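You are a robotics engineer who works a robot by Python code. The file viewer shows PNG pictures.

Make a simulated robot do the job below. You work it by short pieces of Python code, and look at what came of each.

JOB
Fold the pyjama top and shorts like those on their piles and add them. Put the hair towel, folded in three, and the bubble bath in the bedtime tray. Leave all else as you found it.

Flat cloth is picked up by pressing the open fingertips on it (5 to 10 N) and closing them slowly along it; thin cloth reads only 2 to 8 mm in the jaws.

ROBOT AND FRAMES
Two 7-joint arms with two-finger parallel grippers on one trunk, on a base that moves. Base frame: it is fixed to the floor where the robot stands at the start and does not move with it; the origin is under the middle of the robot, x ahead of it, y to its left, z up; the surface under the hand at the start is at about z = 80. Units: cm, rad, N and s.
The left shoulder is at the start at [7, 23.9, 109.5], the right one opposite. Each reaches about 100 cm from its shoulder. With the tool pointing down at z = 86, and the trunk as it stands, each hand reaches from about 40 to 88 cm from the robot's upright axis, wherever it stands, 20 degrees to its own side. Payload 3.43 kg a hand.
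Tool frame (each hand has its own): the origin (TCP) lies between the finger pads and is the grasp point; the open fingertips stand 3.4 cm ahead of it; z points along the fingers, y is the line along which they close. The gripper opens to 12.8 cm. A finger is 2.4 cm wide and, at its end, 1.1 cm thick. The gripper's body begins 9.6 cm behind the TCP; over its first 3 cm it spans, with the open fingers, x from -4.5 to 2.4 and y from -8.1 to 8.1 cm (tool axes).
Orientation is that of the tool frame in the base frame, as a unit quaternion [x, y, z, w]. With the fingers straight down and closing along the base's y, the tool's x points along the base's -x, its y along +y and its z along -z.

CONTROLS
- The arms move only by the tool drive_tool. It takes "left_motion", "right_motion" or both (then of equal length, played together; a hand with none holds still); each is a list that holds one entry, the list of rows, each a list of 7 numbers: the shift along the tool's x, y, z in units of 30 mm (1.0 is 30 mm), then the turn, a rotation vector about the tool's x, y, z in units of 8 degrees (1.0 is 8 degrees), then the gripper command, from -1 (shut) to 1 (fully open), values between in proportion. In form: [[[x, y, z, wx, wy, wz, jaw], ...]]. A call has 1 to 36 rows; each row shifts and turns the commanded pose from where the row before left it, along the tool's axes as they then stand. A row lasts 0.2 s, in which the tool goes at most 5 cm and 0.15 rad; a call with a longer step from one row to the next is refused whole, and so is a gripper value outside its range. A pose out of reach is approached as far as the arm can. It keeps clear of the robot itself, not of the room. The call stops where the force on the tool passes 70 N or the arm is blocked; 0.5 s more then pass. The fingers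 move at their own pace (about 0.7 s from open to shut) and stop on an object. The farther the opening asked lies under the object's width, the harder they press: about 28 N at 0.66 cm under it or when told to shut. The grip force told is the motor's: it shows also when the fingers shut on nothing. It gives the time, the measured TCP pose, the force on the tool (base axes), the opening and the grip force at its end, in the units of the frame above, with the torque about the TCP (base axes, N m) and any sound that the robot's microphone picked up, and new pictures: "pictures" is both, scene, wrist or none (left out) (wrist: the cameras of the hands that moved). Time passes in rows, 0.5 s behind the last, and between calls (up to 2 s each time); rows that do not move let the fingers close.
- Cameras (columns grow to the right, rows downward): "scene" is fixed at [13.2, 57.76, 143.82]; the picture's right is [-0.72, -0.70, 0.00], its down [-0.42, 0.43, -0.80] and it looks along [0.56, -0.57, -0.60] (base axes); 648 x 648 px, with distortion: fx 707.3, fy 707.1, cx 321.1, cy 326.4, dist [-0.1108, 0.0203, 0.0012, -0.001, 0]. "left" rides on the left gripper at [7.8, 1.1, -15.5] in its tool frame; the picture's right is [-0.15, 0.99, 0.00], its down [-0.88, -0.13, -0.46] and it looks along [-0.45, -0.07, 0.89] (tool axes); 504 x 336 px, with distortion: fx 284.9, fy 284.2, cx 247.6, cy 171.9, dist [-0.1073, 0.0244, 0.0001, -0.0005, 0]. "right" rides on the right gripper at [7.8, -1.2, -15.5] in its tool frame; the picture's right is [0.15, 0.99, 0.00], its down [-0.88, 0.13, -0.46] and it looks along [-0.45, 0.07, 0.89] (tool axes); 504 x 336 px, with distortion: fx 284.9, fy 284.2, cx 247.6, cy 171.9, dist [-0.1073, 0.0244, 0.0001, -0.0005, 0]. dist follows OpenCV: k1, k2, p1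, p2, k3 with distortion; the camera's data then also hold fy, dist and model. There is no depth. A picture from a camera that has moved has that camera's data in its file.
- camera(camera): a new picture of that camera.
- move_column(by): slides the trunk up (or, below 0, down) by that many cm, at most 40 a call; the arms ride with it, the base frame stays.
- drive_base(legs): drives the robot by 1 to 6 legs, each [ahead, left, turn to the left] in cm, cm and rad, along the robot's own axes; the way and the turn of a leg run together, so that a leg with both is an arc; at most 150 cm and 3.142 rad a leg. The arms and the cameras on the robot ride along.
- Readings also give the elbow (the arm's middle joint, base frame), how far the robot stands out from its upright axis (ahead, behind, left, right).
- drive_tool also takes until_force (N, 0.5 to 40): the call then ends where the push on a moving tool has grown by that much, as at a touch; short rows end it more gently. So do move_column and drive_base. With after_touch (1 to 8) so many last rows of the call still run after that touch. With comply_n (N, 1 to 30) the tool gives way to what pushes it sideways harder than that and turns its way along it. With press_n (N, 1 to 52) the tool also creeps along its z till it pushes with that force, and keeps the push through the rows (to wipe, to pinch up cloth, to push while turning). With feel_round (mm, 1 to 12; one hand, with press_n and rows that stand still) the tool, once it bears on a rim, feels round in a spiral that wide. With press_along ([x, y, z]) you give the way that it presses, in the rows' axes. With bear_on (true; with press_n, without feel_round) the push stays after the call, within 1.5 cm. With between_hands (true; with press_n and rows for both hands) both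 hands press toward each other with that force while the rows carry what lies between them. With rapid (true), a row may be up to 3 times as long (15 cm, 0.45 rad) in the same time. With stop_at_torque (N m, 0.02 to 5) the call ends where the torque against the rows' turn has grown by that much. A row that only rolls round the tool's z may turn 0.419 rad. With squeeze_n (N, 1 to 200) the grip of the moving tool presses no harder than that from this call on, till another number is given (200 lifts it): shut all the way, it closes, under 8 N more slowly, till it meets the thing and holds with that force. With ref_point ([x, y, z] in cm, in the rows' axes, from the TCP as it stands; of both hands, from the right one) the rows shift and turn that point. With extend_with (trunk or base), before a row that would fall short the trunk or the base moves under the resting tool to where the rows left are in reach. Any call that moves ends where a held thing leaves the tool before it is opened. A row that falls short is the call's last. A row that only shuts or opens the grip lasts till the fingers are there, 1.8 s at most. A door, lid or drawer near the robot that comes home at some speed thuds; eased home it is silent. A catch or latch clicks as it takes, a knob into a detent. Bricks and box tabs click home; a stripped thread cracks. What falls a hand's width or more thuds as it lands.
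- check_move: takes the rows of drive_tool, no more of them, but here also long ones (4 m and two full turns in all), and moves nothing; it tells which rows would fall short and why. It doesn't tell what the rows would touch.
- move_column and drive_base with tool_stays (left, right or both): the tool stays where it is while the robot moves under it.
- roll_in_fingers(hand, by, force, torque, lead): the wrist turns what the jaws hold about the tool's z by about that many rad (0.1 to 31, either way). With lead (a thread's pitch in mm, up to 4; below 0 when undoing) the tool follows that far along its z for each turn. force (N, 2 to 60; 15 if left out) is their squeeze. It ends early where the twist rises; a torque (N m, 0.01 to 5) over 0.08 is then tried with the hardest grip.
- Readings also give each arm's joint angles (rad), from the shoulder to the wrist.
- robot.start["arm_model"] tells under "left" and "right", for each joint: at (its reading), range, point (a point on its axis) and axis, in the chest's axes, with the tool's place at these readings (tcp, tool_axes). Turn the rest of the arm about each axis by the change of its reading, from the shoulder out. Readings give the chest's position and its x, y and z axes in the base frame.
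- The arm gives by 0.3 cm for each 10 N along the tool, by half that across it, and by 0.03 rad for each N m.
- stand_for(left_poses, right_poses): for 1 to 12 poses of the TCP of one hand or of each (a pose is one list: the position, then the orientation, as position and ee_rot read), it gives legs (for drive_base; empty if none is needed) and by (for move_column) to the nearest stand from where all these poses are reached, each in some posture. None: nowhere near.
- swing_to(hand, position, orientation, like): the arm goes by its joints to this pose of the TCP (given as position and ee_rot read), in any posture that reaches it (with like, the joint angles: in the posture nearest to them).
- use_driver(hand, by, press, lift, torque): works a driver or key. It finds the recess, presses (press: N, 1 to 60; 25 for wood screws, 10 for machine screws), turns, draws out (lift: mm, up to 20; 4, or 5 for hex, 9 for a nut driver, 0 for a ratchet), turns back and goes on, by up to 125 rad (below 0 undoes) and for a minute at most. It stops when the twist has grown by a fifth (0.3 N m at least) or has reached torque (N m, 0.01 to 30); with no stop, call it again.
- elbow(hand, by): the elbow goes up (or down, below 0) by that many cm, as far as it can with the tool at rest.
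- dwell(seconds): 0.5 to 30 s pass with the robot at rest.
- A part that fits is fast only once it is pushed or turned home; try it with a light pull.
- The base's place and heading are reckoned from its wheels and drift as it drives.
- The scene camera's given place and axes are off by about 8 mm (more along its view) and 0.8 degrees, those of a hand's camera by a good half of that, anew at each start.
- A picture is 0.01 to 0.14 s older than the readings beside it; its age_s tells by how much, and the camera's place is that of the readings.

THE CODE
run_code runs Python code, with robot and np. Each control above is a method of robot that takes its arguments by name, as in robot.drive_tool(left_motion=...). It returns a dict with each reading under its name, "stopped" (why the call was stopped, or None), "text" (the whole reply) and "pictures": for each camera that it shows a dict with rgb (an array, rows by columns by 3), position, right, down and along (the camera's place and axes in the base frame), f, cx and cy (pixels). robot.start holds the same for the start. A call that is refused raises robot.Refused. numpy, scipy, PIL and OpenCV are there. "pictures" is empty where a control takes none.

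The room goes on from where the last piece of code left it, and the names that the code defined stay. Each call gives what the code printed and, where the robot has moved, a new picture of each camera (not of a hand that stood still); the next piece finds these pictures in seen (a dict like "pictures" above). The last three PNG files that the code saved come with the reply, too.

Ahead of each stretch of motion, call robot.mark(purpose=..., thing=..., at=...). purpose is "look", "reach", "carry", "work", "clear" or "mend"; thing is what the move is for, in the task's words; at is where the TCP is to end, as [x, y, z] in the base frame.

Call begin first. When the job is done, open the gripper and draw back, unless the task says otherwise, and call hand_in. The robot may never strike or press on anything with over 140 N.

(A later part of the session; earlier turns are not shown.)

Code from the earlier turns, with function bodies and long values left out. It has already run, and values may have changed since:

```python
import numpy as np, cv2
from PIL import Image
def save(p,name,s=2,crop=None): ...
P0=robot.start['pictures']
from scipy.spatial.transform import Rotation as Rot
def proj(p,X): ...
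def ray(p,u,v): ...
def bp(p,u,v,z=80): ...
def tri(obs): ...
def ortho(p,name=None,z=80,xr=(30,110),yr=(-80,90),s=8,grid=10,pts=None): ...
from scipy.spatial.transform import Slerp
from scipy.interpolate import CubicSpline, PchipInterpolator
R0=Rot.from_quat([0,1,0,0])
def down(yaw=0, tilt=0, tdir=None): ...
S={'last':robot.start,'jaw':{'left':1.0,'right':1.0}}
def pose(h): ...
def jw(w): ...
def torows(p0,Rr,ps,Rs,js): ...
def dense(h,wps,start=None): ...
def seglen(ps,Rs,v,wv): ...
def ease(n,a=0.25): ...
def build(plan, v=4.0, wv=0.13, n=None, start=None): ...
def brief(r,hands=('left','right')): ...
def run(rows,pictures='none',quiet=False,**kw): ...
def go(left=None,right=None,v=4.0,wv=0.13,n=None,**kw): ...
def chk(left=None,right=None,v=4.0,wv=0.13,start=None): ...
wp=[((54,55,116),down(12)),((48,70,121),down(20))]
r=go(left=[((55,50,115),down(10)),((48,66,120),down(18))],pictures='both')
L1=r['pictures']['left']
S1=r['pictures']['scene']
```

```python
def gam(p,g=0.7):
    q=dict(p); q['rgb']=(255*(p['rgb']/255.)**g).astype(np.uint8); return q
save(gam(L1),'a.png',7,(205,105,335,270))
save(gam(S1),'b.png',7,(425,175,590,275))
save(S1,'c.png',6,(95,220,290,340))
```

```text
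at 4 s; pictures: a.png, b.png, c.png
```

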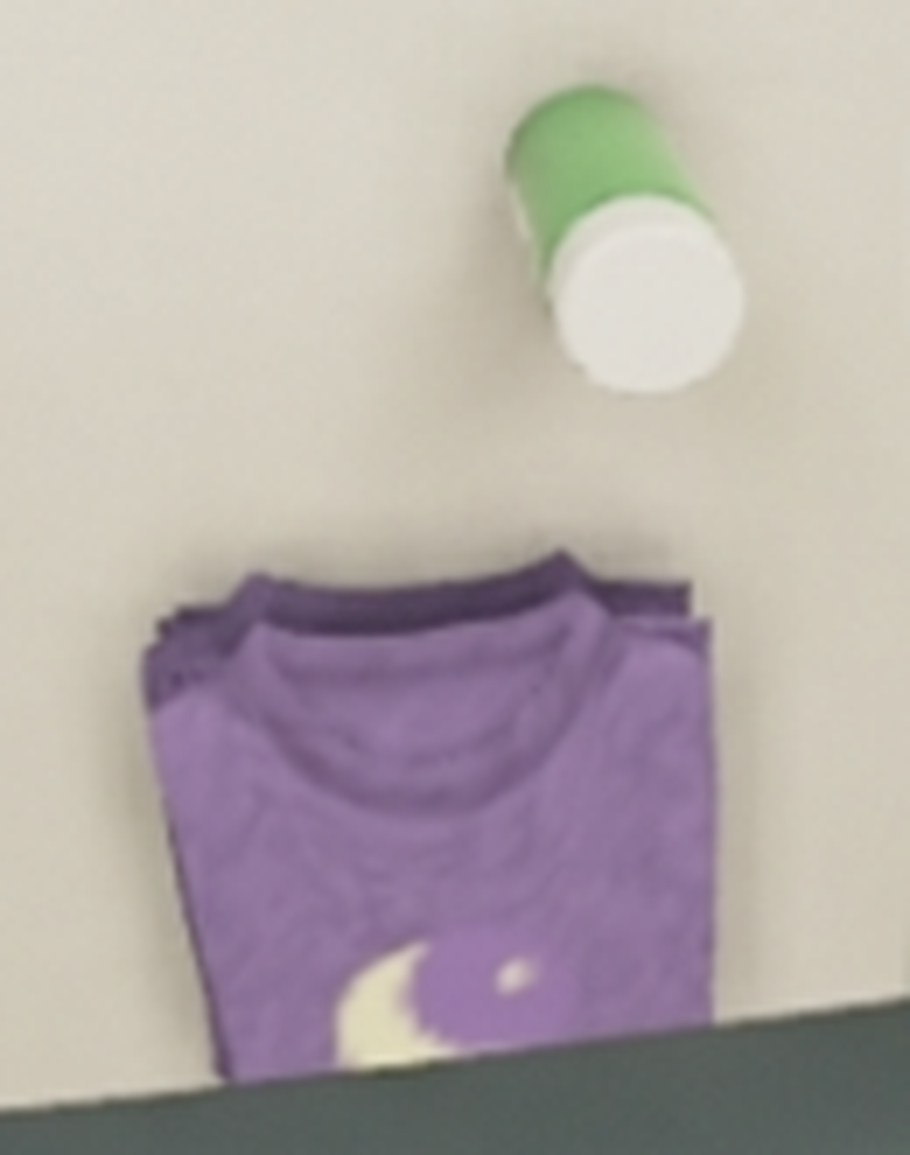

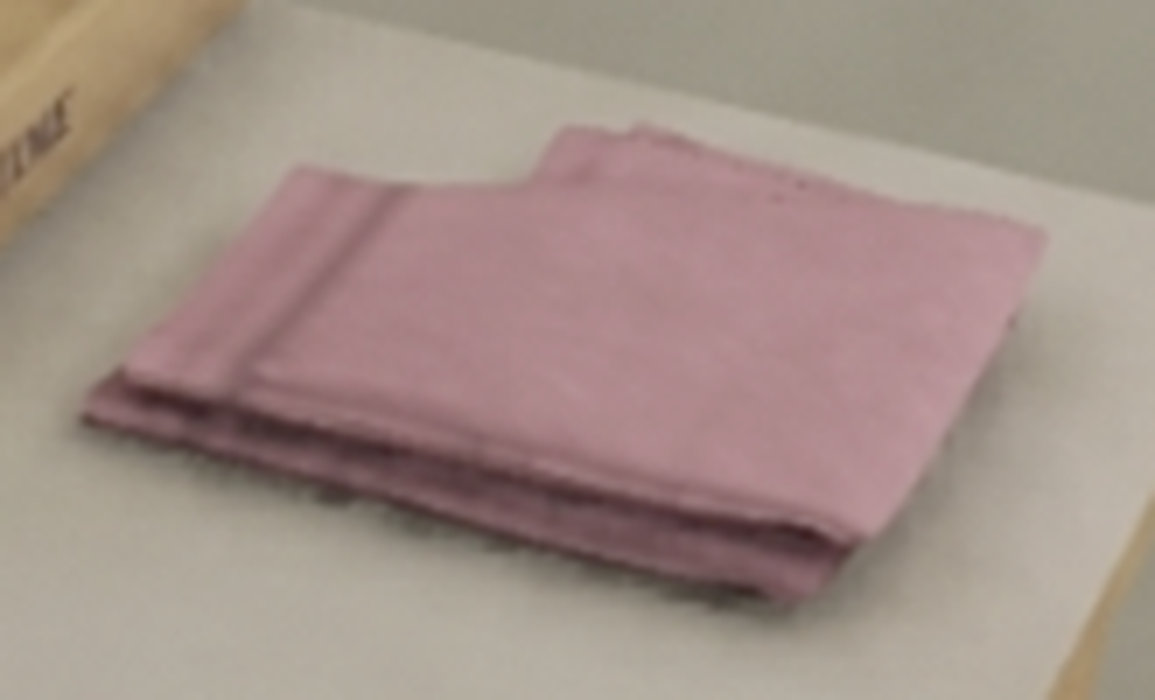

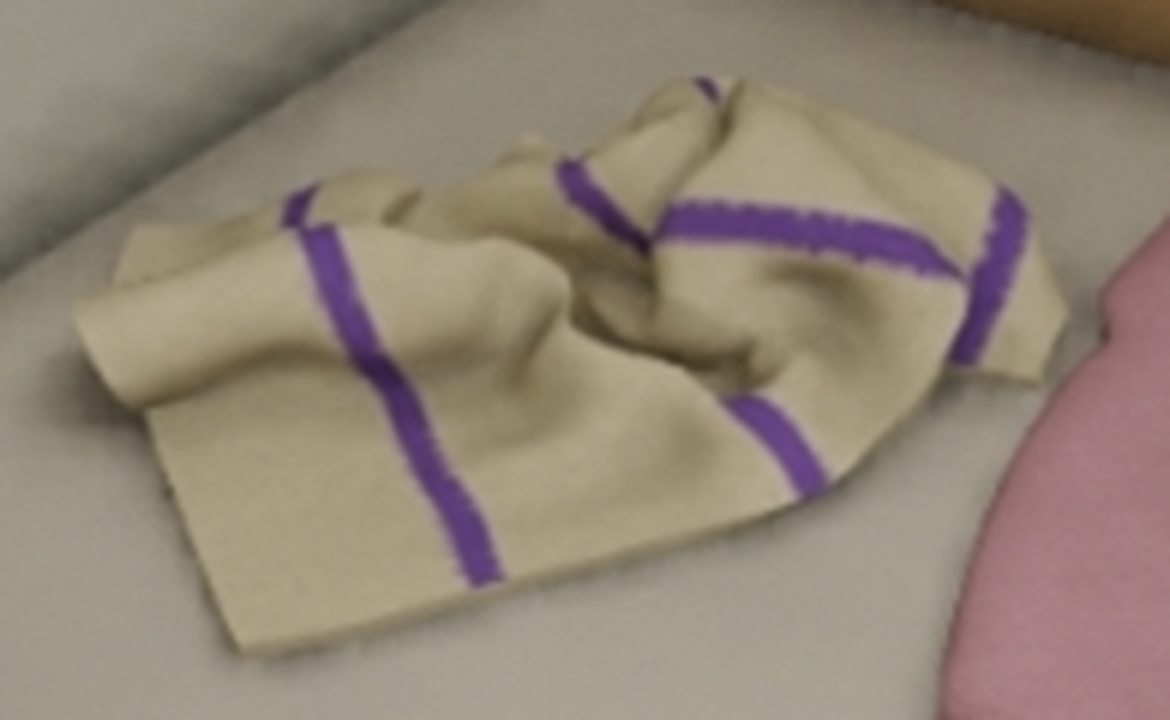

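```python
from scipy.optimize import least_squares
TH=14.0
def T(u,v,z=80.):
    a=np.radians(TH);return np.array([u*np.cos(a)-v*np.sin(a),u*np.sin(a)+v*np.cos(a),z])
def UV(X):
    a=np.radians(TH);X=np.asarray(X,float);return np.round([X[0]*np.cos(a)+X[1]*np.sin(a),-X[0]*np.sin(a)+X[1]*np.cos(a),X[2]],2)
def orthoT(p,name=None,z=80,ur=(35,115),vr=(-85,75),s=8,grid=10,pts=None,g=1.0):
    us=ur[1]-np.arange(int((ur[1]-ur[0])*s))/s; vs=vr[1]-np.arange(int((vr[1]-vr[0])*s))/s
    U,V=np.meshgrid(us,vs,indexing='ij');a=np.radians(TH)
    uv=proj(p,np.stack([U*np.cos(a)-V*np.sin(a),U*np.sin(a)+V*np.cos(a),np.full_like(U,z)],-1)).astype(np.float32)
    im=cv2.remap(np.ascontiguousarray(gam(p,g)['rgb']),uv[...,0],uv[...,1],cv2.INTER_CUBIC)
    if grid:
        ov=im.copy()
        U_=range(int(np.ceil(ur[0]/grid)*grid),int(ur[1])+1,grid);V_=range(int(np.ceil(vr[0]/grid)*grid),int(vr[1])+1,grid)
        for x in U_: r=int((ur[1]-x)*s); cv2.line(ov,(0,r),(im.shape[1],r),(0,255,255),1)
        for y in V_: c=int((vr[1]-y)*s); cv2.line(ov,(c,0),(c,im.shape[0]),(0,255,255),1)
        im=cv2.addWeighted(ov,0.3,im,0.7,0)
        for x in U_: cv2.putText(im,str(x),(2,int((ur[1]-x)*s)-2),0,0.45,(255,0,0),1)
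        for y in V_: cv2.putText(im,str(y),(int((vr[1]-y)*s)+2,12),0,0.45,(255,0,0),1)
    if pts is not None:
        for q in pts: cv2.circle(im,(int((vr[1]-q[1])*s),int((ur[1]-q[0])*s)),4,(255,0,0),1)
    if name: Image.fromarray(im).save(name)
    return im
AM=robot.start['arm_model']
def fk(h,q):
    m=AM[h];R=np.eye(3);t=np.zeros(3);pts=[]
    for i in range(7):
        ax=np.array(m['axis'][i]);ax=ax/np.linalg.norm(ax);p=np.array(m['point'][i]);pts.append(R@p+t)
        Ri=cv2.Rodrigues(ax*(q[i]-m['at'][i]))[0]; t=R@(p-Ri@p)+t; R=R@Ri
    return R@np.array(m['tcp'])+t,R@np.array(m['tool_axes']).T,pts
def ik(h,p,R,base=(0,0,0),cz=109.5,q0=None):
    # base=(u,v,heading deg rel. table)
    Rb=Rot.from_euler('z',TH+base[2],degrees=True);o=T(base[0],base[1],cz)+Rb.apply([0.45,0,0])
    pl=Rb.inv().apply(p-o);Rl=(Rb.inv()*R).as_matrix();rg=np.array(AM[h]['range'])
    q0=np.clip(np.array(AM[h]['at'] if q0 is None else q0),rg[:,0]+.04,rg[:,1]-.04)
    def f(q):
        a,b,_=fk(h,q);return np.concatenate([a-pl,30*cv2.Rodrigues(b@Rl.T)[0].ravel(),0.05*(q-q0)])
    s=least_squares(f,q0,bounds=(rg[:,0]+.03,rg[:,1]-.03),max_nfev=60)
    return round(float(np.linalg.norm(s.fun[:6])),2),np.round(s.x,2)
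orthoT(L1,'a.png',ur=(40,115),vr=(-20,80),s=12,grid=5)
orthoT(S1,'b.png',ur=(35,120),vr=(-90,40),s=10,grid=5)
for b in [(6,14,0),(10,14,0),(13,14,0)]:
  for cz in (109.5,118):
    print(b,cz)
    for h,u,v,t in [('left',48,27,0),('right',57,-4,0),('left',79,27,-30),('right',71,-4,-30),('left',97,27,0),('right',88,-4,0),('left',66,27,30)]:
        print('  ',h,u,v,t,ik(h,T(u,v,83.4),down(TH-90,t,TH),b,cz))
```

```text
(6, 14, 0) 109.5
   left 48 27 0 (0.0, array([ 1.34,  0.63, -1.39,  2.34,  1.47, -1.73,  0.12]))
   right 57 -4 0 (0.0, array([ 1.55,  0.73, -1.62,  2.1 , -1.62,  1.52, -0.2 ]))
   left 79 27 -30 (1.67, array([ 1.51, -0.06, -1.69,  0.17,  1.8 , -1.97, -1.31]))
   right 71 -4 -30 (0.0, array([ 1.5 ,  0.35, -1.61,  1.  , -1.26,  1.9 , -0.88]))
   left 97 27 0 (6.32, array([ 1.52, -0.05, -1.42,  0.17,  1.4 , -1.42, -1.35]))
   right 88 -4 0 (0.0, array([ 1.52,  0.17, -1.53,  0.56, -1.63,  1.55, -1.18]))
   left 66 27 30 (0.0, array([ 1.53,  0.62, -1.7 ,  2.15,  0.94, -1.45,  0.02]))
(6, 14, 0) 118
   left 48 27 0 (0.0, array([ 1.22,  0.64, -1.52,  2.29,  1.26, -1.63,  0.07]))
   right 57 -4 0 (0.0, array([ 1.28,  0.72, -1.51,  2.05, -1.83,  1.55, -0.24]))
   left 79 27 -30 (2.5, array([ 1.39, -0.06, -1.63,  0.17,  1.71, -1.85, -1.33]))
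   right 71 -4 -30 (0.0, array([ 1.37,  0.32, -1.58,  0.92, -1.38,  1.83, -0.94]))
   left 97 27 0 (6.9, array([ 1.42, -0.05, -1.47,  0.17,  1.43, -1.31, -1.34]))
   right 88 -4 0 (0.0, array([ 1.41,  0.11, -1.51,  0.44, -1.68,  1.45, -1.24]))
   left 66 27 30 (0.0, array([ 1.35,  0.61, -1.72,  2.08,  0.75, -1.41,  0.02]))
(10, 14, 0) 109.5
   left 48 27 0 (0.0, array([ 1.33,  0.62, -1.39,  2.46,  1.48, -1.75,  0.24]))
   right 57 -4 0 (0.0, array([ 1.42,  0.75, -1.46,  2.22, -1.65,  1.64, -0.11]))
   left 79 27 -30 (0.0, array([ 1.47,  0.13, -1.52,  0.62,  1.75, -1.98, -1.03]))
   right 71 -4 -30 (0.0, array([ 1.5 ,  0.45, -1.61,  1.23, -1.23,  1.86, -0.74]))
   left 97 27 0 (3.19, array([ 1.53, -0.06, -1.48,  0.17,  1.46, -1.48, -1.34]))
   right 88 -4 0 (0.0, array([ 1.49,  0.32, -1.47,  0.93, -1.68,  1.59, -0.96]))
   left 66 27 30 (0.0, array([ 1.51,  0.64, -1.68,  2.27,  0.92, -1.53,  0.1 ]))
(10, 14, 0) 118
   left 48 27 0 (0.0, array([ 1.15,  0.63, -1.48,  2.4 ,  1.22, -1.71,  0.16]))
   right 57 -4 0 (0.0, array([ 1.26,  0.75, -1.52,  2.18, -1.85,  1.57, -0.15]))
   left 79 27 -30 (0.0, array([ 1.34,  0.06, -1.41,  0.46,  1.55, -1.92, -1.15]))
   right 71 -4 -30 (0.0, array([ 1.37,  0.42, -1.6 ,  1.17, -1.33,  1.78, -0.8 ]))
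   left 97 27 0 (3.78, array([ 1.42, -0.06, -1.47,  0.17,  1.43, -1.37, -1.34]))
   right 88 -4 0 (0.0, array([ 1.37,  0.3 , -1.45,  0.87, -1.76,  1.5 , -1.  ]))
   left 66 27 30 (0.0, array([ 1.32,  0.63, -1.71,  2.2 ,  0.71, -1.49,  0.08]))
(13, 14, 0) 109.5
   left 48 27 0 (1.51, array([ 1.11,  0.54, -1.16,  2.48,  1.49, -1.98,  0.28]))
   right 57 -4 0 (0.0, array([ 1.59,  0.77, -1.69,  2.32, -1.62,  1.49, -0.02]))
   left 79 27 -30 (0.0, array([ 1.44,  0.24, -1.44,  0.89,  1.75, -1.98, -0.85]))
   right 71 -4 -30 (0.0, array([ 1.49,  0.5 , -1.59,  1.38, -1.22,  1.83, -0.65]))
   left 97 27 0 (0.86, array([ 1.52, -0.06, -1.46,  0.17,  1.45, -1.53, -1.33]))
   right 88 -4 0 (0.0, array([ 1.46,  0.4 , -1.42,  1.12, -1.71,  1.62, -0.85]))
   left 66 27 30 (0.0, array([ 1.5 ,  0.63, -1.69,  2.35,  0.91, -1.58,  0.17]))
(13, 14, 0) 118
   left 48 27 0 (0.04, array([ 1.18,  0.62, -1.55,  2.48,  1.21, -1.69,  0.27]))
   right 57 -4 0 (0.0, array([ 1.45,  0.75, -1.79,  2.27, -1.83,  1.4 , -0.02]))
   left 79 27 -30 (0.0, array([ 1.3 ,  0.2 , -1.38,  0.8 ,  1.6 , -1.92, -0.94]))
   right 71 -4 -30 (0.0, array([ 1.37,  0.48, -1.61,  1.32, -1.32,  1.75, -0.71]))
   left 97 27 0 (1.45, array([ 1.41, -0.06, -1.45,  0.17,  1.41, -1.41, -1.33]))
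   right 88 -4 0 (0.0, array([ 1.33,  0.38, -1.41,  1.07, -1.8 ,  1.53, -0.89]))
   left 66 27 30 (0.0, array([ 1.27,  0.64, -1.69,  2.28,  0.68, -1.57,  0.12]))
at 4 s; pictures: a.png, b.png
```

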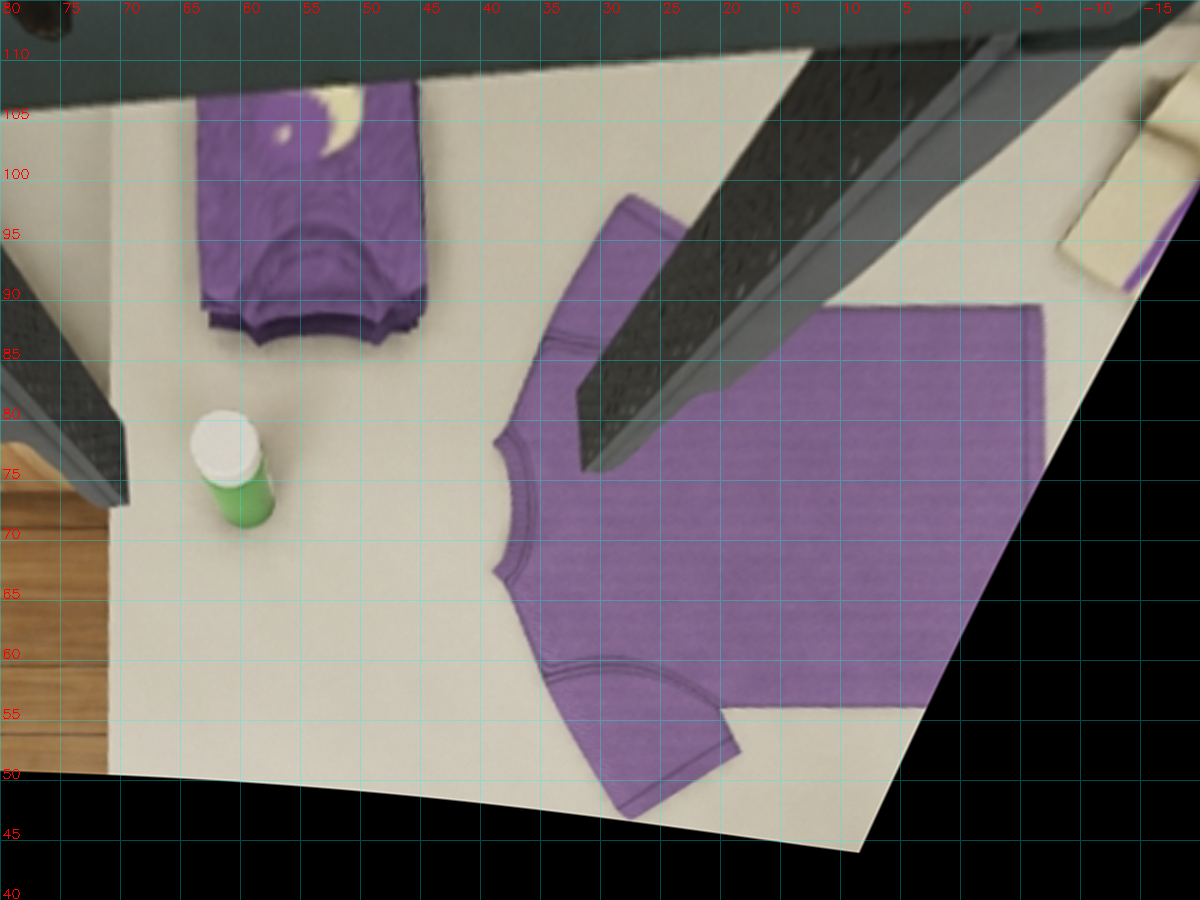

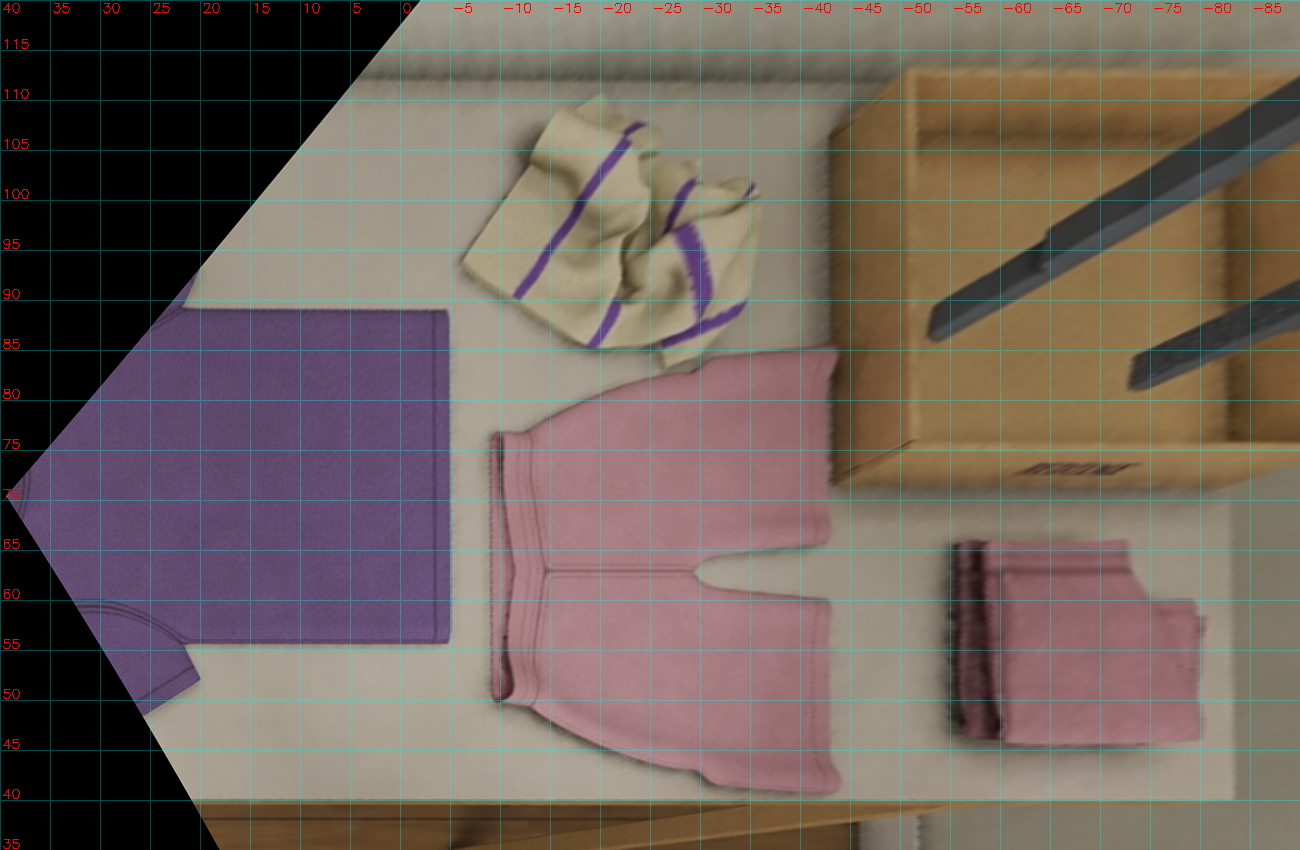

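```python
def leg_to(u,v,hd=0.):
    x,y,h=S['last']['robot x, y, heading'];t=T(u,v);th=np.radians(TH+hd)-h
    d=Rot.from_euler('z',-h).apply([t[0]-x,t[1]-y,0])[:2]
    V=np.eye(2) if abs(th)<1e-4 else np.array([[np.sin(th),-(1-np.cos(th))],[1-np.cos(th),np.sin(th)]])/th
    a=np.linalg.solve(V,d);return [float(a[0]),float(a[1]),float(th)]
def drive(u,v,hd=0.,**kw):
    r=robot.drive_base(legs=[leg_to(u,v,hd)],**kw);S['last']=r;brief(r);x,y,h=r['robot x, y, heading'];print('base uv',UV([x,y,0]),np.degrees(h)-TH,r['stands out']);return r
robot.mark(purpose='reach',thing='pyjama top',at=list(T(49,27,84)))
r=drive(9,14)
S2=r['pictures']['scene'];print({a:b for a,b in S2.items() if a!='rgb'})
orthoT(S2,'b.png',ur=(35,120),vr=(-70,70),s=9,grid=5)
```

```text
left p [36.17, 91.41, 120.06] yaw 31.5 z [-0.  0. -1.] F [-0.1, 0.1, 0.7] w 12.78 g 0.0 q [ 2.74  1.1  -2.36  1.18  1.88 -2.02  0.26] el [8.06, 79.39, 128.09]
right p [76.12, 23.85, 104.25] yaw 13.8 z [ 0. -0. -1.] F [-0.9, 0.5, -0.2] w 12.78 g 0.0 q [ 1.78  0.29 -1.42  1.18 -1.46  1.84 -2.23] el [59.94, -4.8, 118.75]
t 5.9 stopped None base [5.32, 16.33, 0.242] chest [5.74, 16.39, 109.43]
base uv [ 9.11 14.56  0.  ] -0.1344213578340785 [76.2, 29.9, 73.8, 41.0]
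{'position': array([ 13.2 ,  57.76, 143.82]), 'right': array([-0.7161, -0.698 ,  0.    ]), 'down': array([-0.4187,  0.4295, -0.8001]), 'along': array([ 0.5585, -0.573 , -0.5998]), 'f': 707.3, 'cx': 321.1, 'cy': 326.4, 'fy': 707.1, 'dist': array([-0.1108,  0.0203,  0.0012, -0.001 ,  0.    ]), 'model': 'radial', 'age_s': 0.057}
at 6 s; pictures: scene, right, left, b.png
```

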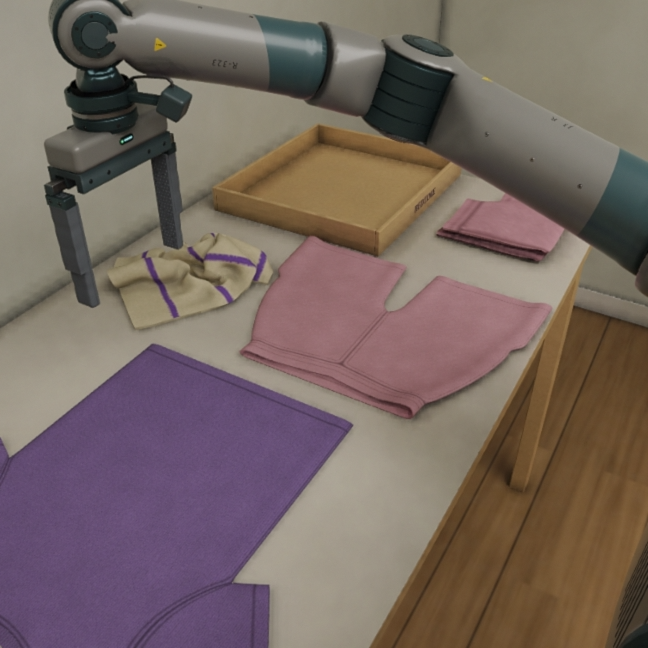

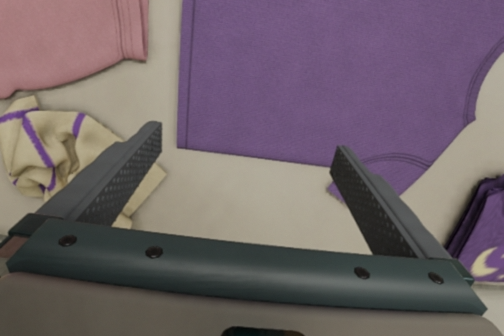

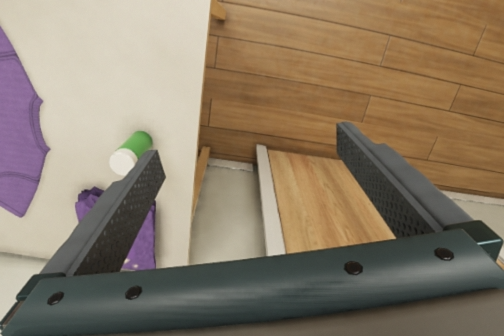

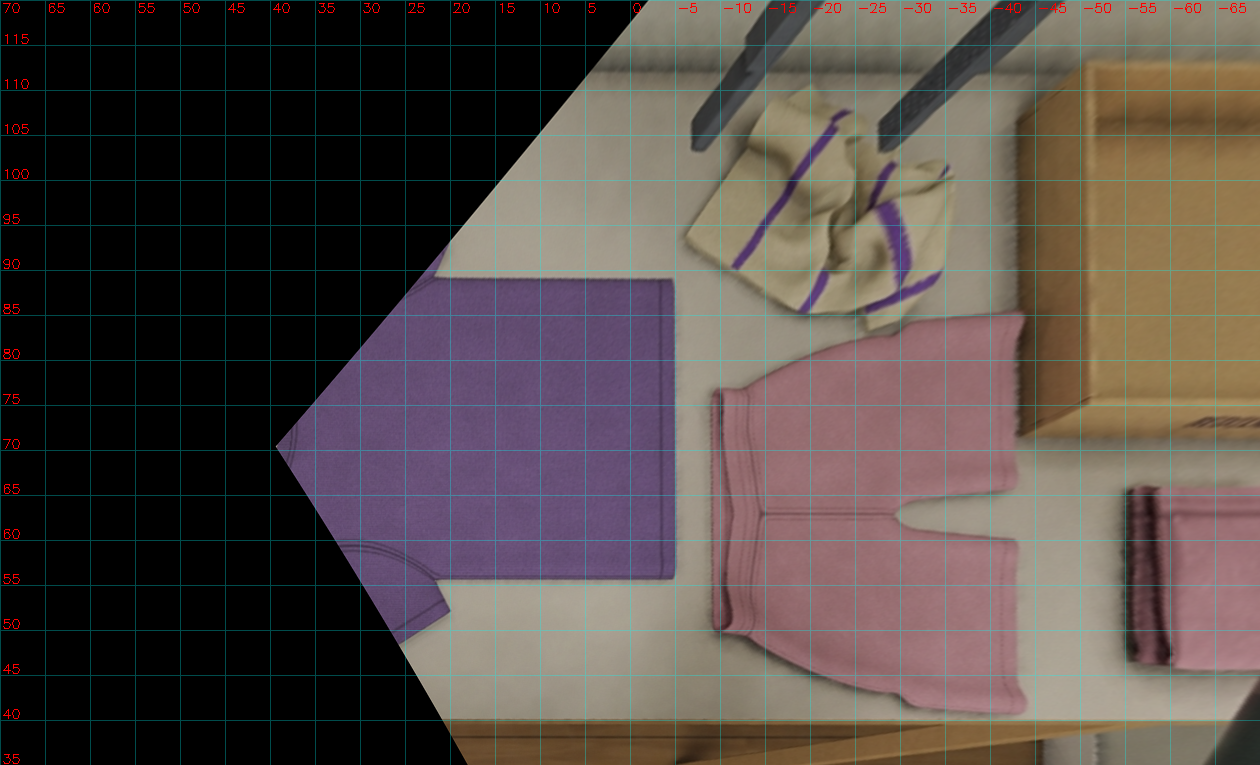

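```python
L2=seen['left'];R2=seen['right']
YU=TH-90
wl=[(T(54,48,108),down(TH-35),jw(9)),(T(49,27,92),down(YU),jw(5))]
wr=[(T(68,0,100),down(TH-45),jw(9)),(T(57.5,-3.6,92),down(YU),jw(5))]
c=chk(left=wl,right=wr)
if 'every row is in reach' in c['text']:
    robot.mark(purpose='reach',thing='pyjama top, near sleeve and hem corner',at=list(T(49,27,92)))
    r=go(left=wl,right=wr,pictures='both')
    L3=r['pictures']['left'];R3=r['pictures']['right']
    orthoT(L3,'a.png',ur=(35,75),vr=(0,45),s=22,grid=5);orthoT(R3,'b.png',ur=(40,80),vr=(-30,15),s=22,grid=5)
```

```text
every row is in reach
left p [41.09, 38.2, 91.91] yaw -75.8 z [ 0.  0. -1.] F [-0.8, 1.4, -0.5] w 4.99 g 0.0 q [ 2.11  0.57 -1.98  2.4   1.81 -1.18  0.13] el [33.96, 69.14, 127.87]
right p [56.64, 10.4, 92.11] yaw -76.0 z [ 0.  0. -1.] F [0.3, -0.1, 0.5] w 4.98 g 0.0 q [ 1.76  0.75 -1.62  2.18 -1.41  1.56 -0.15] el [56.65, -23.5, 116.02]
t 11.2 stopped None base [5.32, 16.33, 0.242] chest [5.66, 16.26, 109.41]
left joints allow a turn about the tool's z of : [3.142, -3.142]
right joints allow a turn about the tool's z of : [3.142, -2.793]
at 11 s; pictures: scene, right, left, a.png, b.png
```

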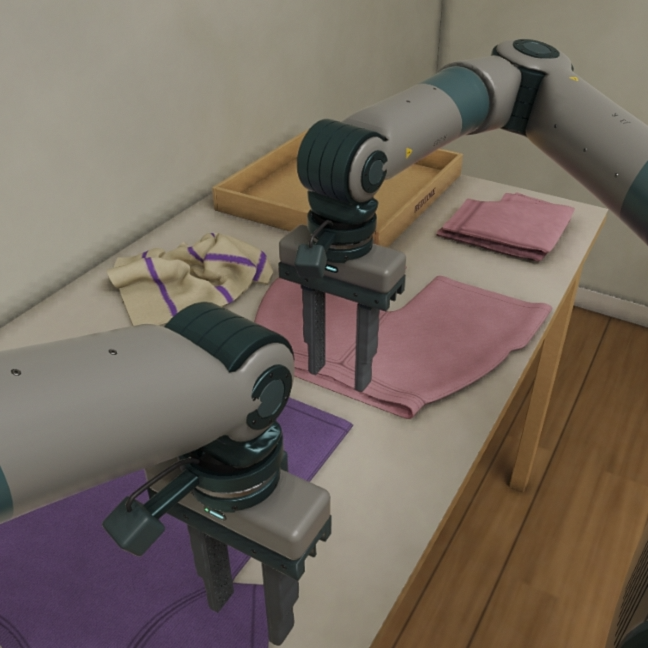

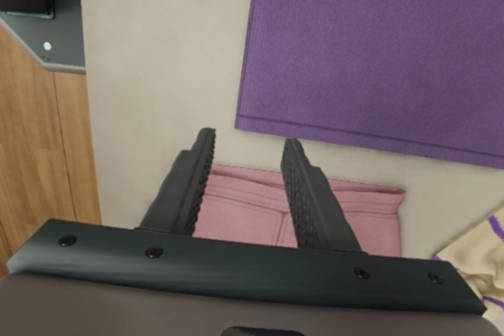

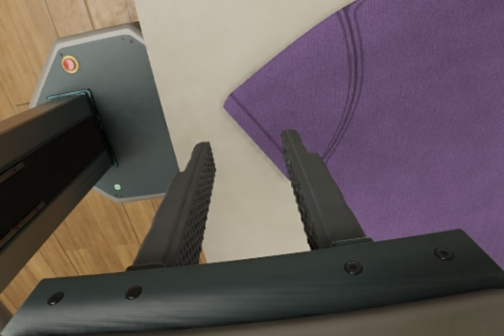

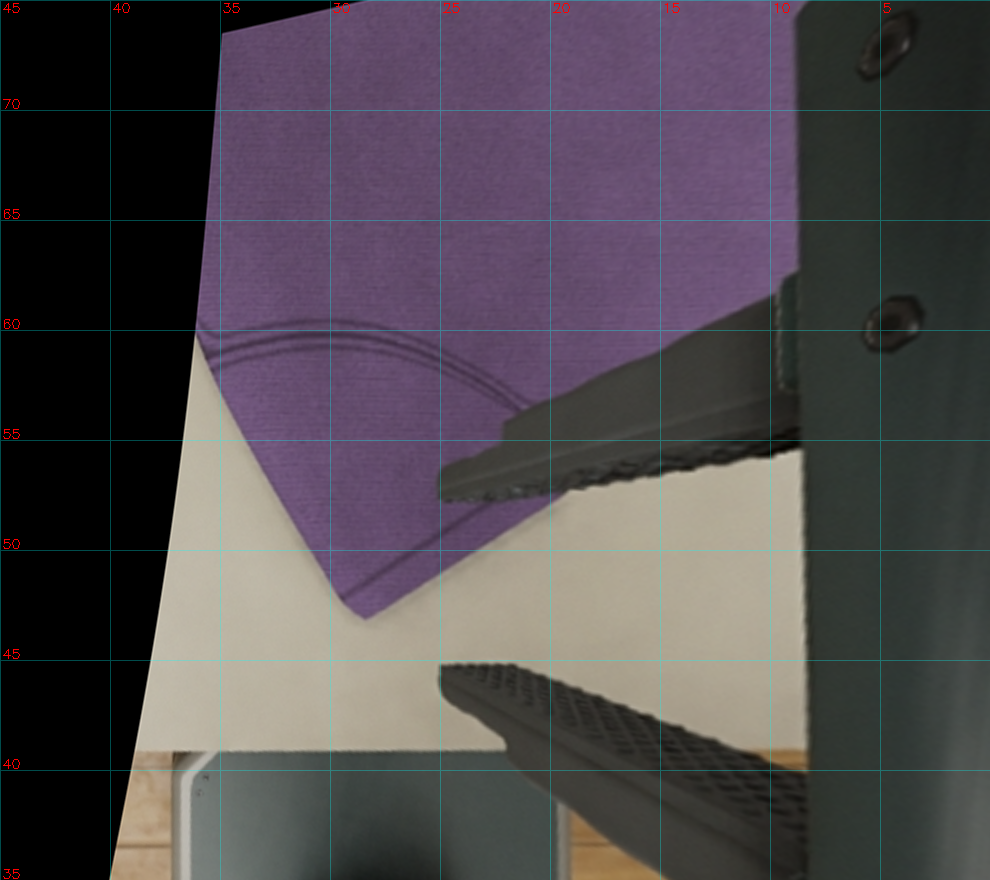

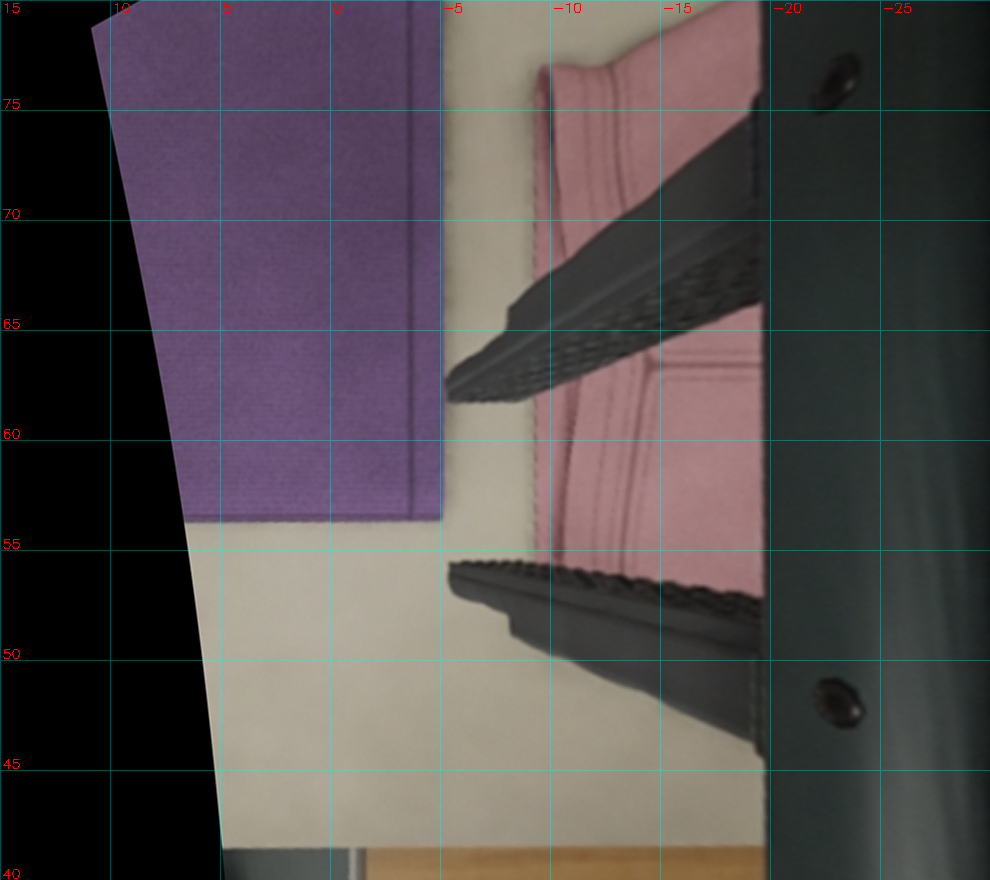

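```python
def st(r=None):
    r=r or S['last']
    for h in ('left','right'):
        p=np.array(r[h+'_position']);R=Rot.from_quat(r[h+'_ee_rot'])
        print(h,'tcp uv',UV(p),'tip',UV(p+R.apply([0,0,3.4])),'w',r[h+'_width'])
def hold(hands,n,**kw):
    return run({h:[[0,0,0,0,0,0,S['jaw'][h]]]*n for h in hands},**kw)
robot.mark(purpose='reach',thing='pyjama top, near sleeve and hem corner',at=list(T(50.7,27.7,83.5)))
r=go(left=[(T(50.3,27.5,88),down(YU),jw(4.5)),(T(50.7,27.7,84.6),down(YU),jw(4))],
     right=[(T(57.3,-2,87.5),down(TH),jw(4.6)),(T(57.2,-1.5,84.6),down(TH),jw(4.5))],wv=0.14,quiet=True)
st()
r=hold(['left','right'],7,press_n=7,pictures='both');st();print(r['text'][:500])
```

```text
left tcp uv [50.81 27.49 84.62] tip [50.8  27.5  81.22] w 3.99
right tcp uv [57.11 -1.42 84.56] tip [57.09 -1.41 81.16] w 4.54
left p [42.65, 39.02, 83.7] yaw -76.2 z [-0. -0. -1.] F [-1.8, -0.5, 8.4] w 3.99 g 0.0 q [ 1.95  0.55 -2.09  2.36  1.58 -1.12  0.16] el [36.74, 68.78, 121.62]
right p [55.84, 12.46, 83.61] yaw 13.8 z [-0. -0. -1.] F [-0.1, 0.4, 7.4] w 4.54 g 0.2 q [ 1.57  0.7  -1.62  2.19 -1.61  1.52 -1.65] el [57.56, -21.29, 108.88]
t 16.9 stopped None base [5.32, 16.33, 0.242] chest [5.65, 16.2, 109.36]
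left_mean force : [0.03, 0.03, 1.59]
right_mean force : [-0.15, 0.22, 2.44]
left joints allow a turn about the tool's z of : [3.142, -2.793]
right joints allow a turn about the tool's z of : [4.538, -1.222]
left tcp uv [50.82 27.54 83.7 ] tip [50.81 27.54 80.3 ] w 3.99
right tcp uv [57.2  -1.42 83.61] tip [57.19 -1.42 80.21] w 4.54
time_s: 16.9
left_position: [42.65, 39.02, 83.7]
left_ee_rot: [0.617, 0.787, -0.001, -0.001]
left_contact_force: [-1.8, -0.5, 8.4]
left_mean force: [0.03, 0.03, 1.59]
left_moment: [-0.01, 0.06, 0.02]
left_width: 3.99
left_finger_force: 0.0
left_joint angles: [1.95, 0.548, -2.093, 2.363, 1.581, -1.124, 0.159]
left_elbow: [36.74, 68.78, 121.62]
right_position: [55.84, 12.46, 83.61]
right_ee_rot: [-0.12, 0.993, -0.001, -0.001]
right_contact_force: [-0.1, 0.4, 7.4]
right_mean force: [-0.15, 0.22, 2.
at 17 s; pictures: scene, right, left
```

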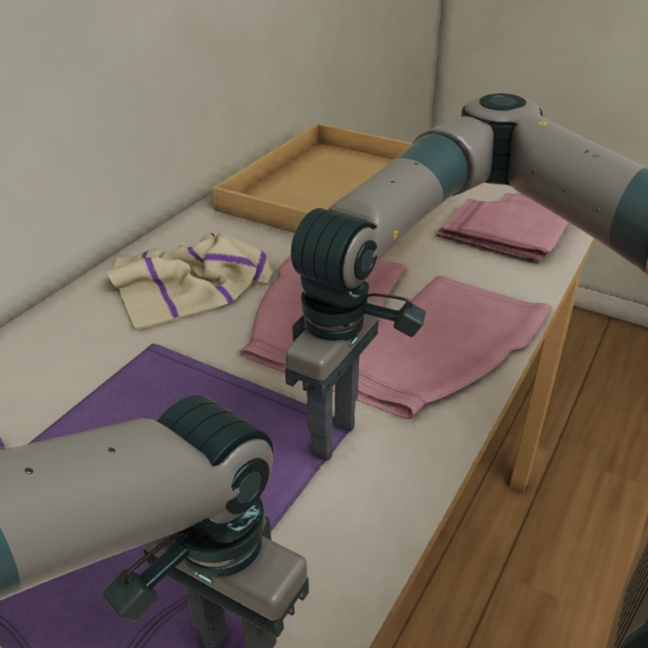

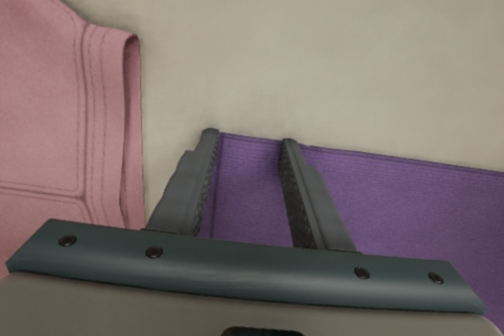

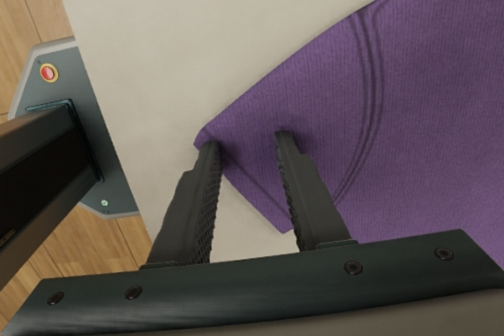

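```python
def pinch(spec,n=9,press=7,pictures='both'):
    # spec {hand: side}; side=+1 keeps the +y finger still, -1 the -y finger, 0 symmetric
    rows={}
    for h,side in spec.items():
        w0=S['last'][h+'_width'];ws=np.linspace(w0,0,n+1)
        rows[h]=[[0,side*(w0-0.4)/2/n/3,0,0,0,0,jw(ws[i+1])] for i in range(n)]+[[0,0,0,0,0,0,-1.]]*2
    r=run(rows,press_n=press,pictures=pictures);st();return r
robot.mark(purpose='reach',thing='pyjama top, pinch near side',at=list(T(52.6,27.6,83.7)))
r=pinch({'left':1,'right':1})
save(r['pictures']['left'],'a.png',4,(150,60,400,260));save(r['pictures']['right'],'b.png',4,(130,60,380,260))
```

```text
left p [44.4, 39.53, 83.64] yaw -76.2 z [-0. -0. -1.] F [-1.6, 0.3, 7.3] w 0.53 g 7.4 q [ 1.94  0.55 -2.09  2.31  1.6  -1.13  0.1 ] el [36.74, 68.96, 121.54]
right p [55.21, 14.52, 83.62] yaw 14.0 z [-0.  0. -1.] F [0.5, -1.7, 7.2] w 0.53 g 7.1 q [ 1.56  0.65 -1.62  2.18 -1.61  1.53 -1.61] el [58.67, -19.38, 108.79]
t 19.3 stopped None base [5.32, 16.32, 0.242] chest [5.67, 16.17, 109.33]
left_mean force : [-1.3, -0.67, 6.63]
right_mean force : [0.54, -1.65, 7.95]
left joints allow a turn about the tool's z of : [2.967, -2.793]
right joints allow a turn about the tool's z of : [4.538, -1.396]
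left tcp uv [52.64 27.61 83.64] tip [52.64 27.61 80.24] w 0.53
right tcp uv [57.08  0.73 83.62] tip [57.08  0.74 80.22] w 0.53
at 19 s; pictures: scene, right, left, a.png, b.png
```

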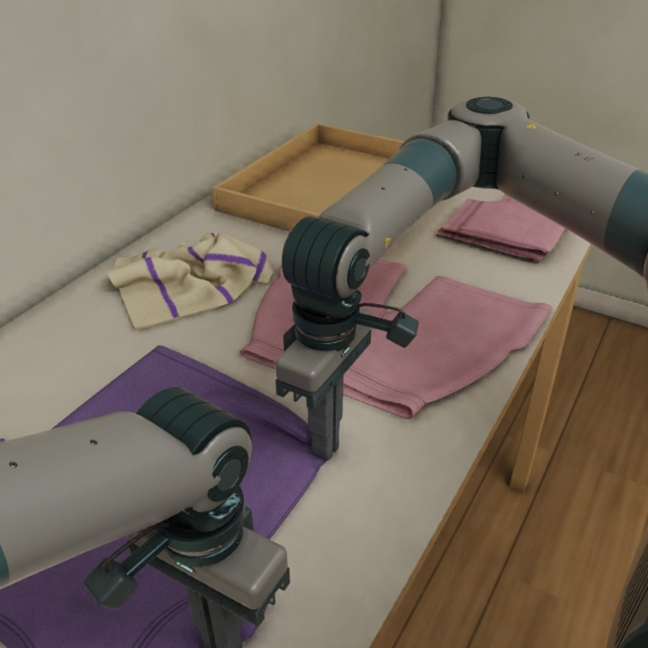

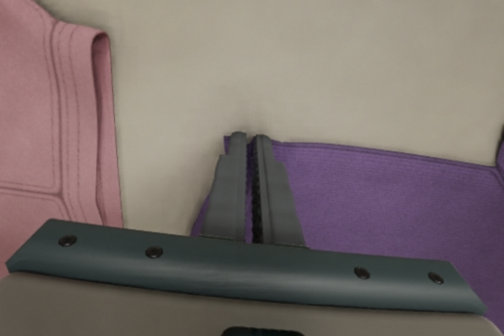

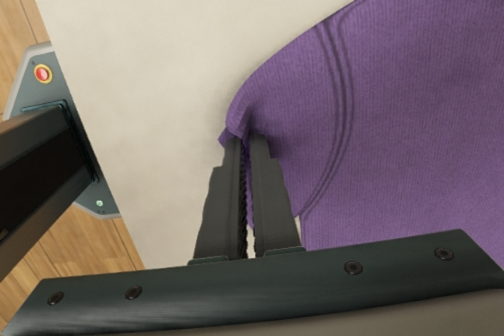

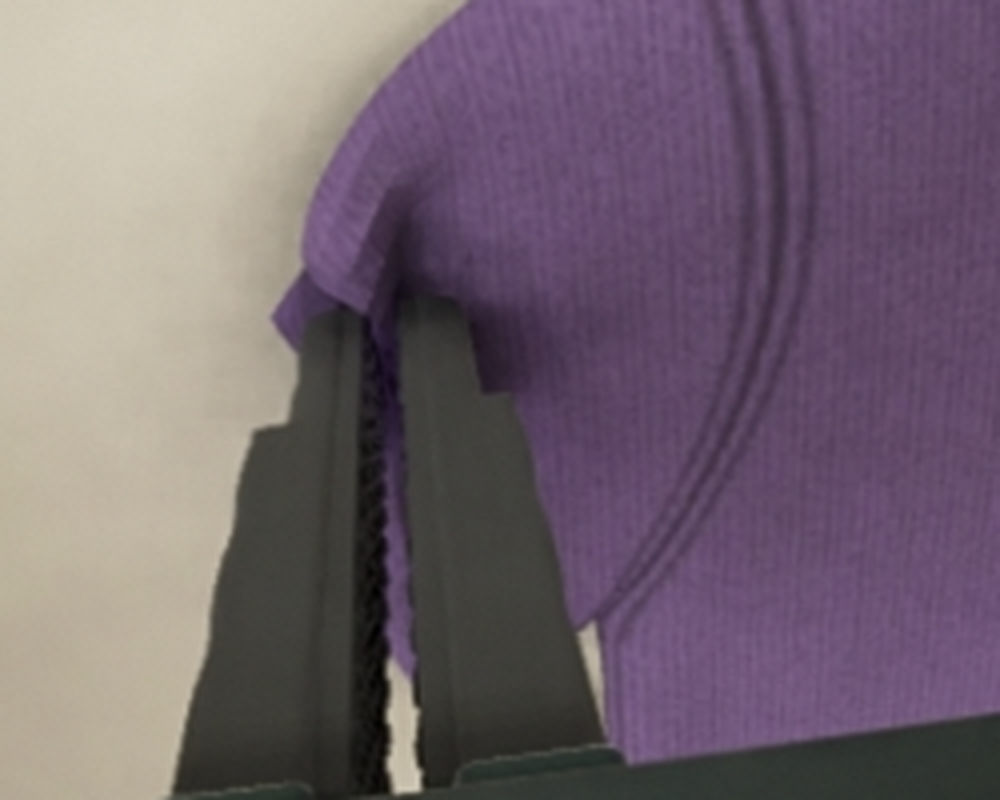

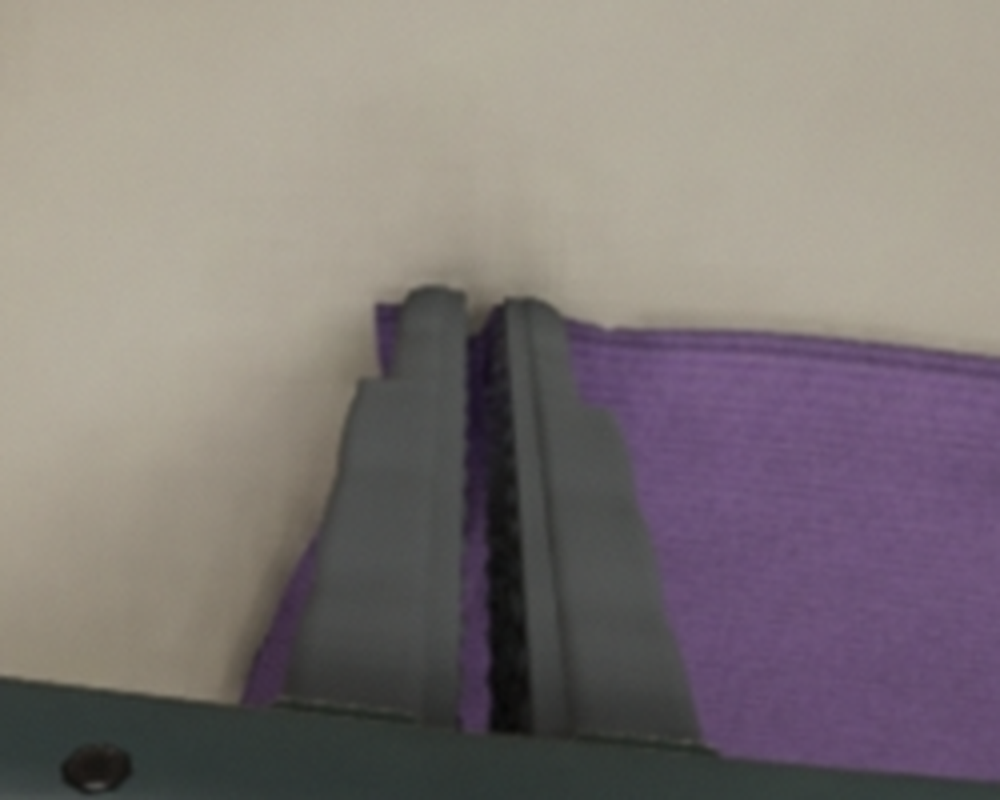

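```python
def tcp_from(E,R,off):  # E: world point of tool-frame point off
    return np.asarray(E)-R.apply(off)
def arc(E0,E1,H,R0_,R1_,off,k=6,jaw=None):
    out=[];sl=Slerp([0,1],Rot.concatenate([R0_,R1_]))
    for i in range(1,k+1):
        a=np.pi*i/k;s=(1-np.cos(a))/2
        E=E0+(E1-E0)*s+np.array([0,0,H*np.sin(a)]);R=sl(i/k)
        out.append((tcp_from(E,R,off),R,jaw))
    return out
def pt(h,off):
    p,R=pose(h);return p+R.apply(off)
oL=[0,0,3.4];oR=[-1.2,0,3.4]
wl=arc(pt('left',oL),T(73.8,27.6,81.8),9.5,pose('left')[1],down(YU,-30,TH),oL)
wr=arc(pt('right',oR),T(68.4,0.7,81.6),4.8,pose('right')[1],down(TH,-35,TH),oR)
c=chk(left=wl,right=wr,v=2.5)
if 'every row is in reach' in c['text']:
    robot.mark(purpose='work',thing='pyjama top, fold near side',at=list(wl[-1][0]))
    r=go(left=wl,right=wr,v=2.5,pictures='both');st()
    orthoT(r['pictures']['left'],'a.png',ur=(45,100),vr=(-10,45),s=16,grid=5);orthoT(r['pictures']['right'],'b.png',ur=(45,100),vr=(-20,35),s=16,grid=5)
    save(r['pictures']['scene'],'c.png',3,(0,300,380,648))
```

```text
every row is in reach
left p [51.61, 41.14, 92.8] yaw -76.2 z [-0.19 -0.05 -0.98] F [-0.4, -0.6, 0.2] w 0.44 g 6.6 q [ 2.    0.55 -1.97  1.92  2.06 -1.36 -0.35] el [36.2, 68.52, 123.91]
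right p [59.07, 15.37, 88.67] yaw 14.0 z [-0.23 -0.05 -0.97] F [-0.3, -0.6, 0.2] w 0.01 g 21.6 q [ 1.61  0.59 -1.55  1.87 -1.31  1.66 -1.85] el [59.25, -16.75, 110.73]
t 21.4 stopped stopped in row 9 (right hand): the held thing left the tool; the commanded pose is now the measured one base [5.32, 16.32, 0.242] chest [5.7, 16.2, 109.33]
left joints allow a turn about the tool's z of : [2.793, -3.665]
right joints allow a turn about the tool's z of : [5.236, -1.222]
stopped in row 9 (right hand) : the held thing left the tool; the commanded pose is now the measured one
left tcp uv [60.03 27.43 92.8 ] tip [59.35 27.43 89.47] w 0.44
right tcp uv [61.03  0.62 88.67] tip [60.23  0.64 85.37] w 0.01
at 21 s; pictures: scene, right, left, a.png, b.png, c.png
```

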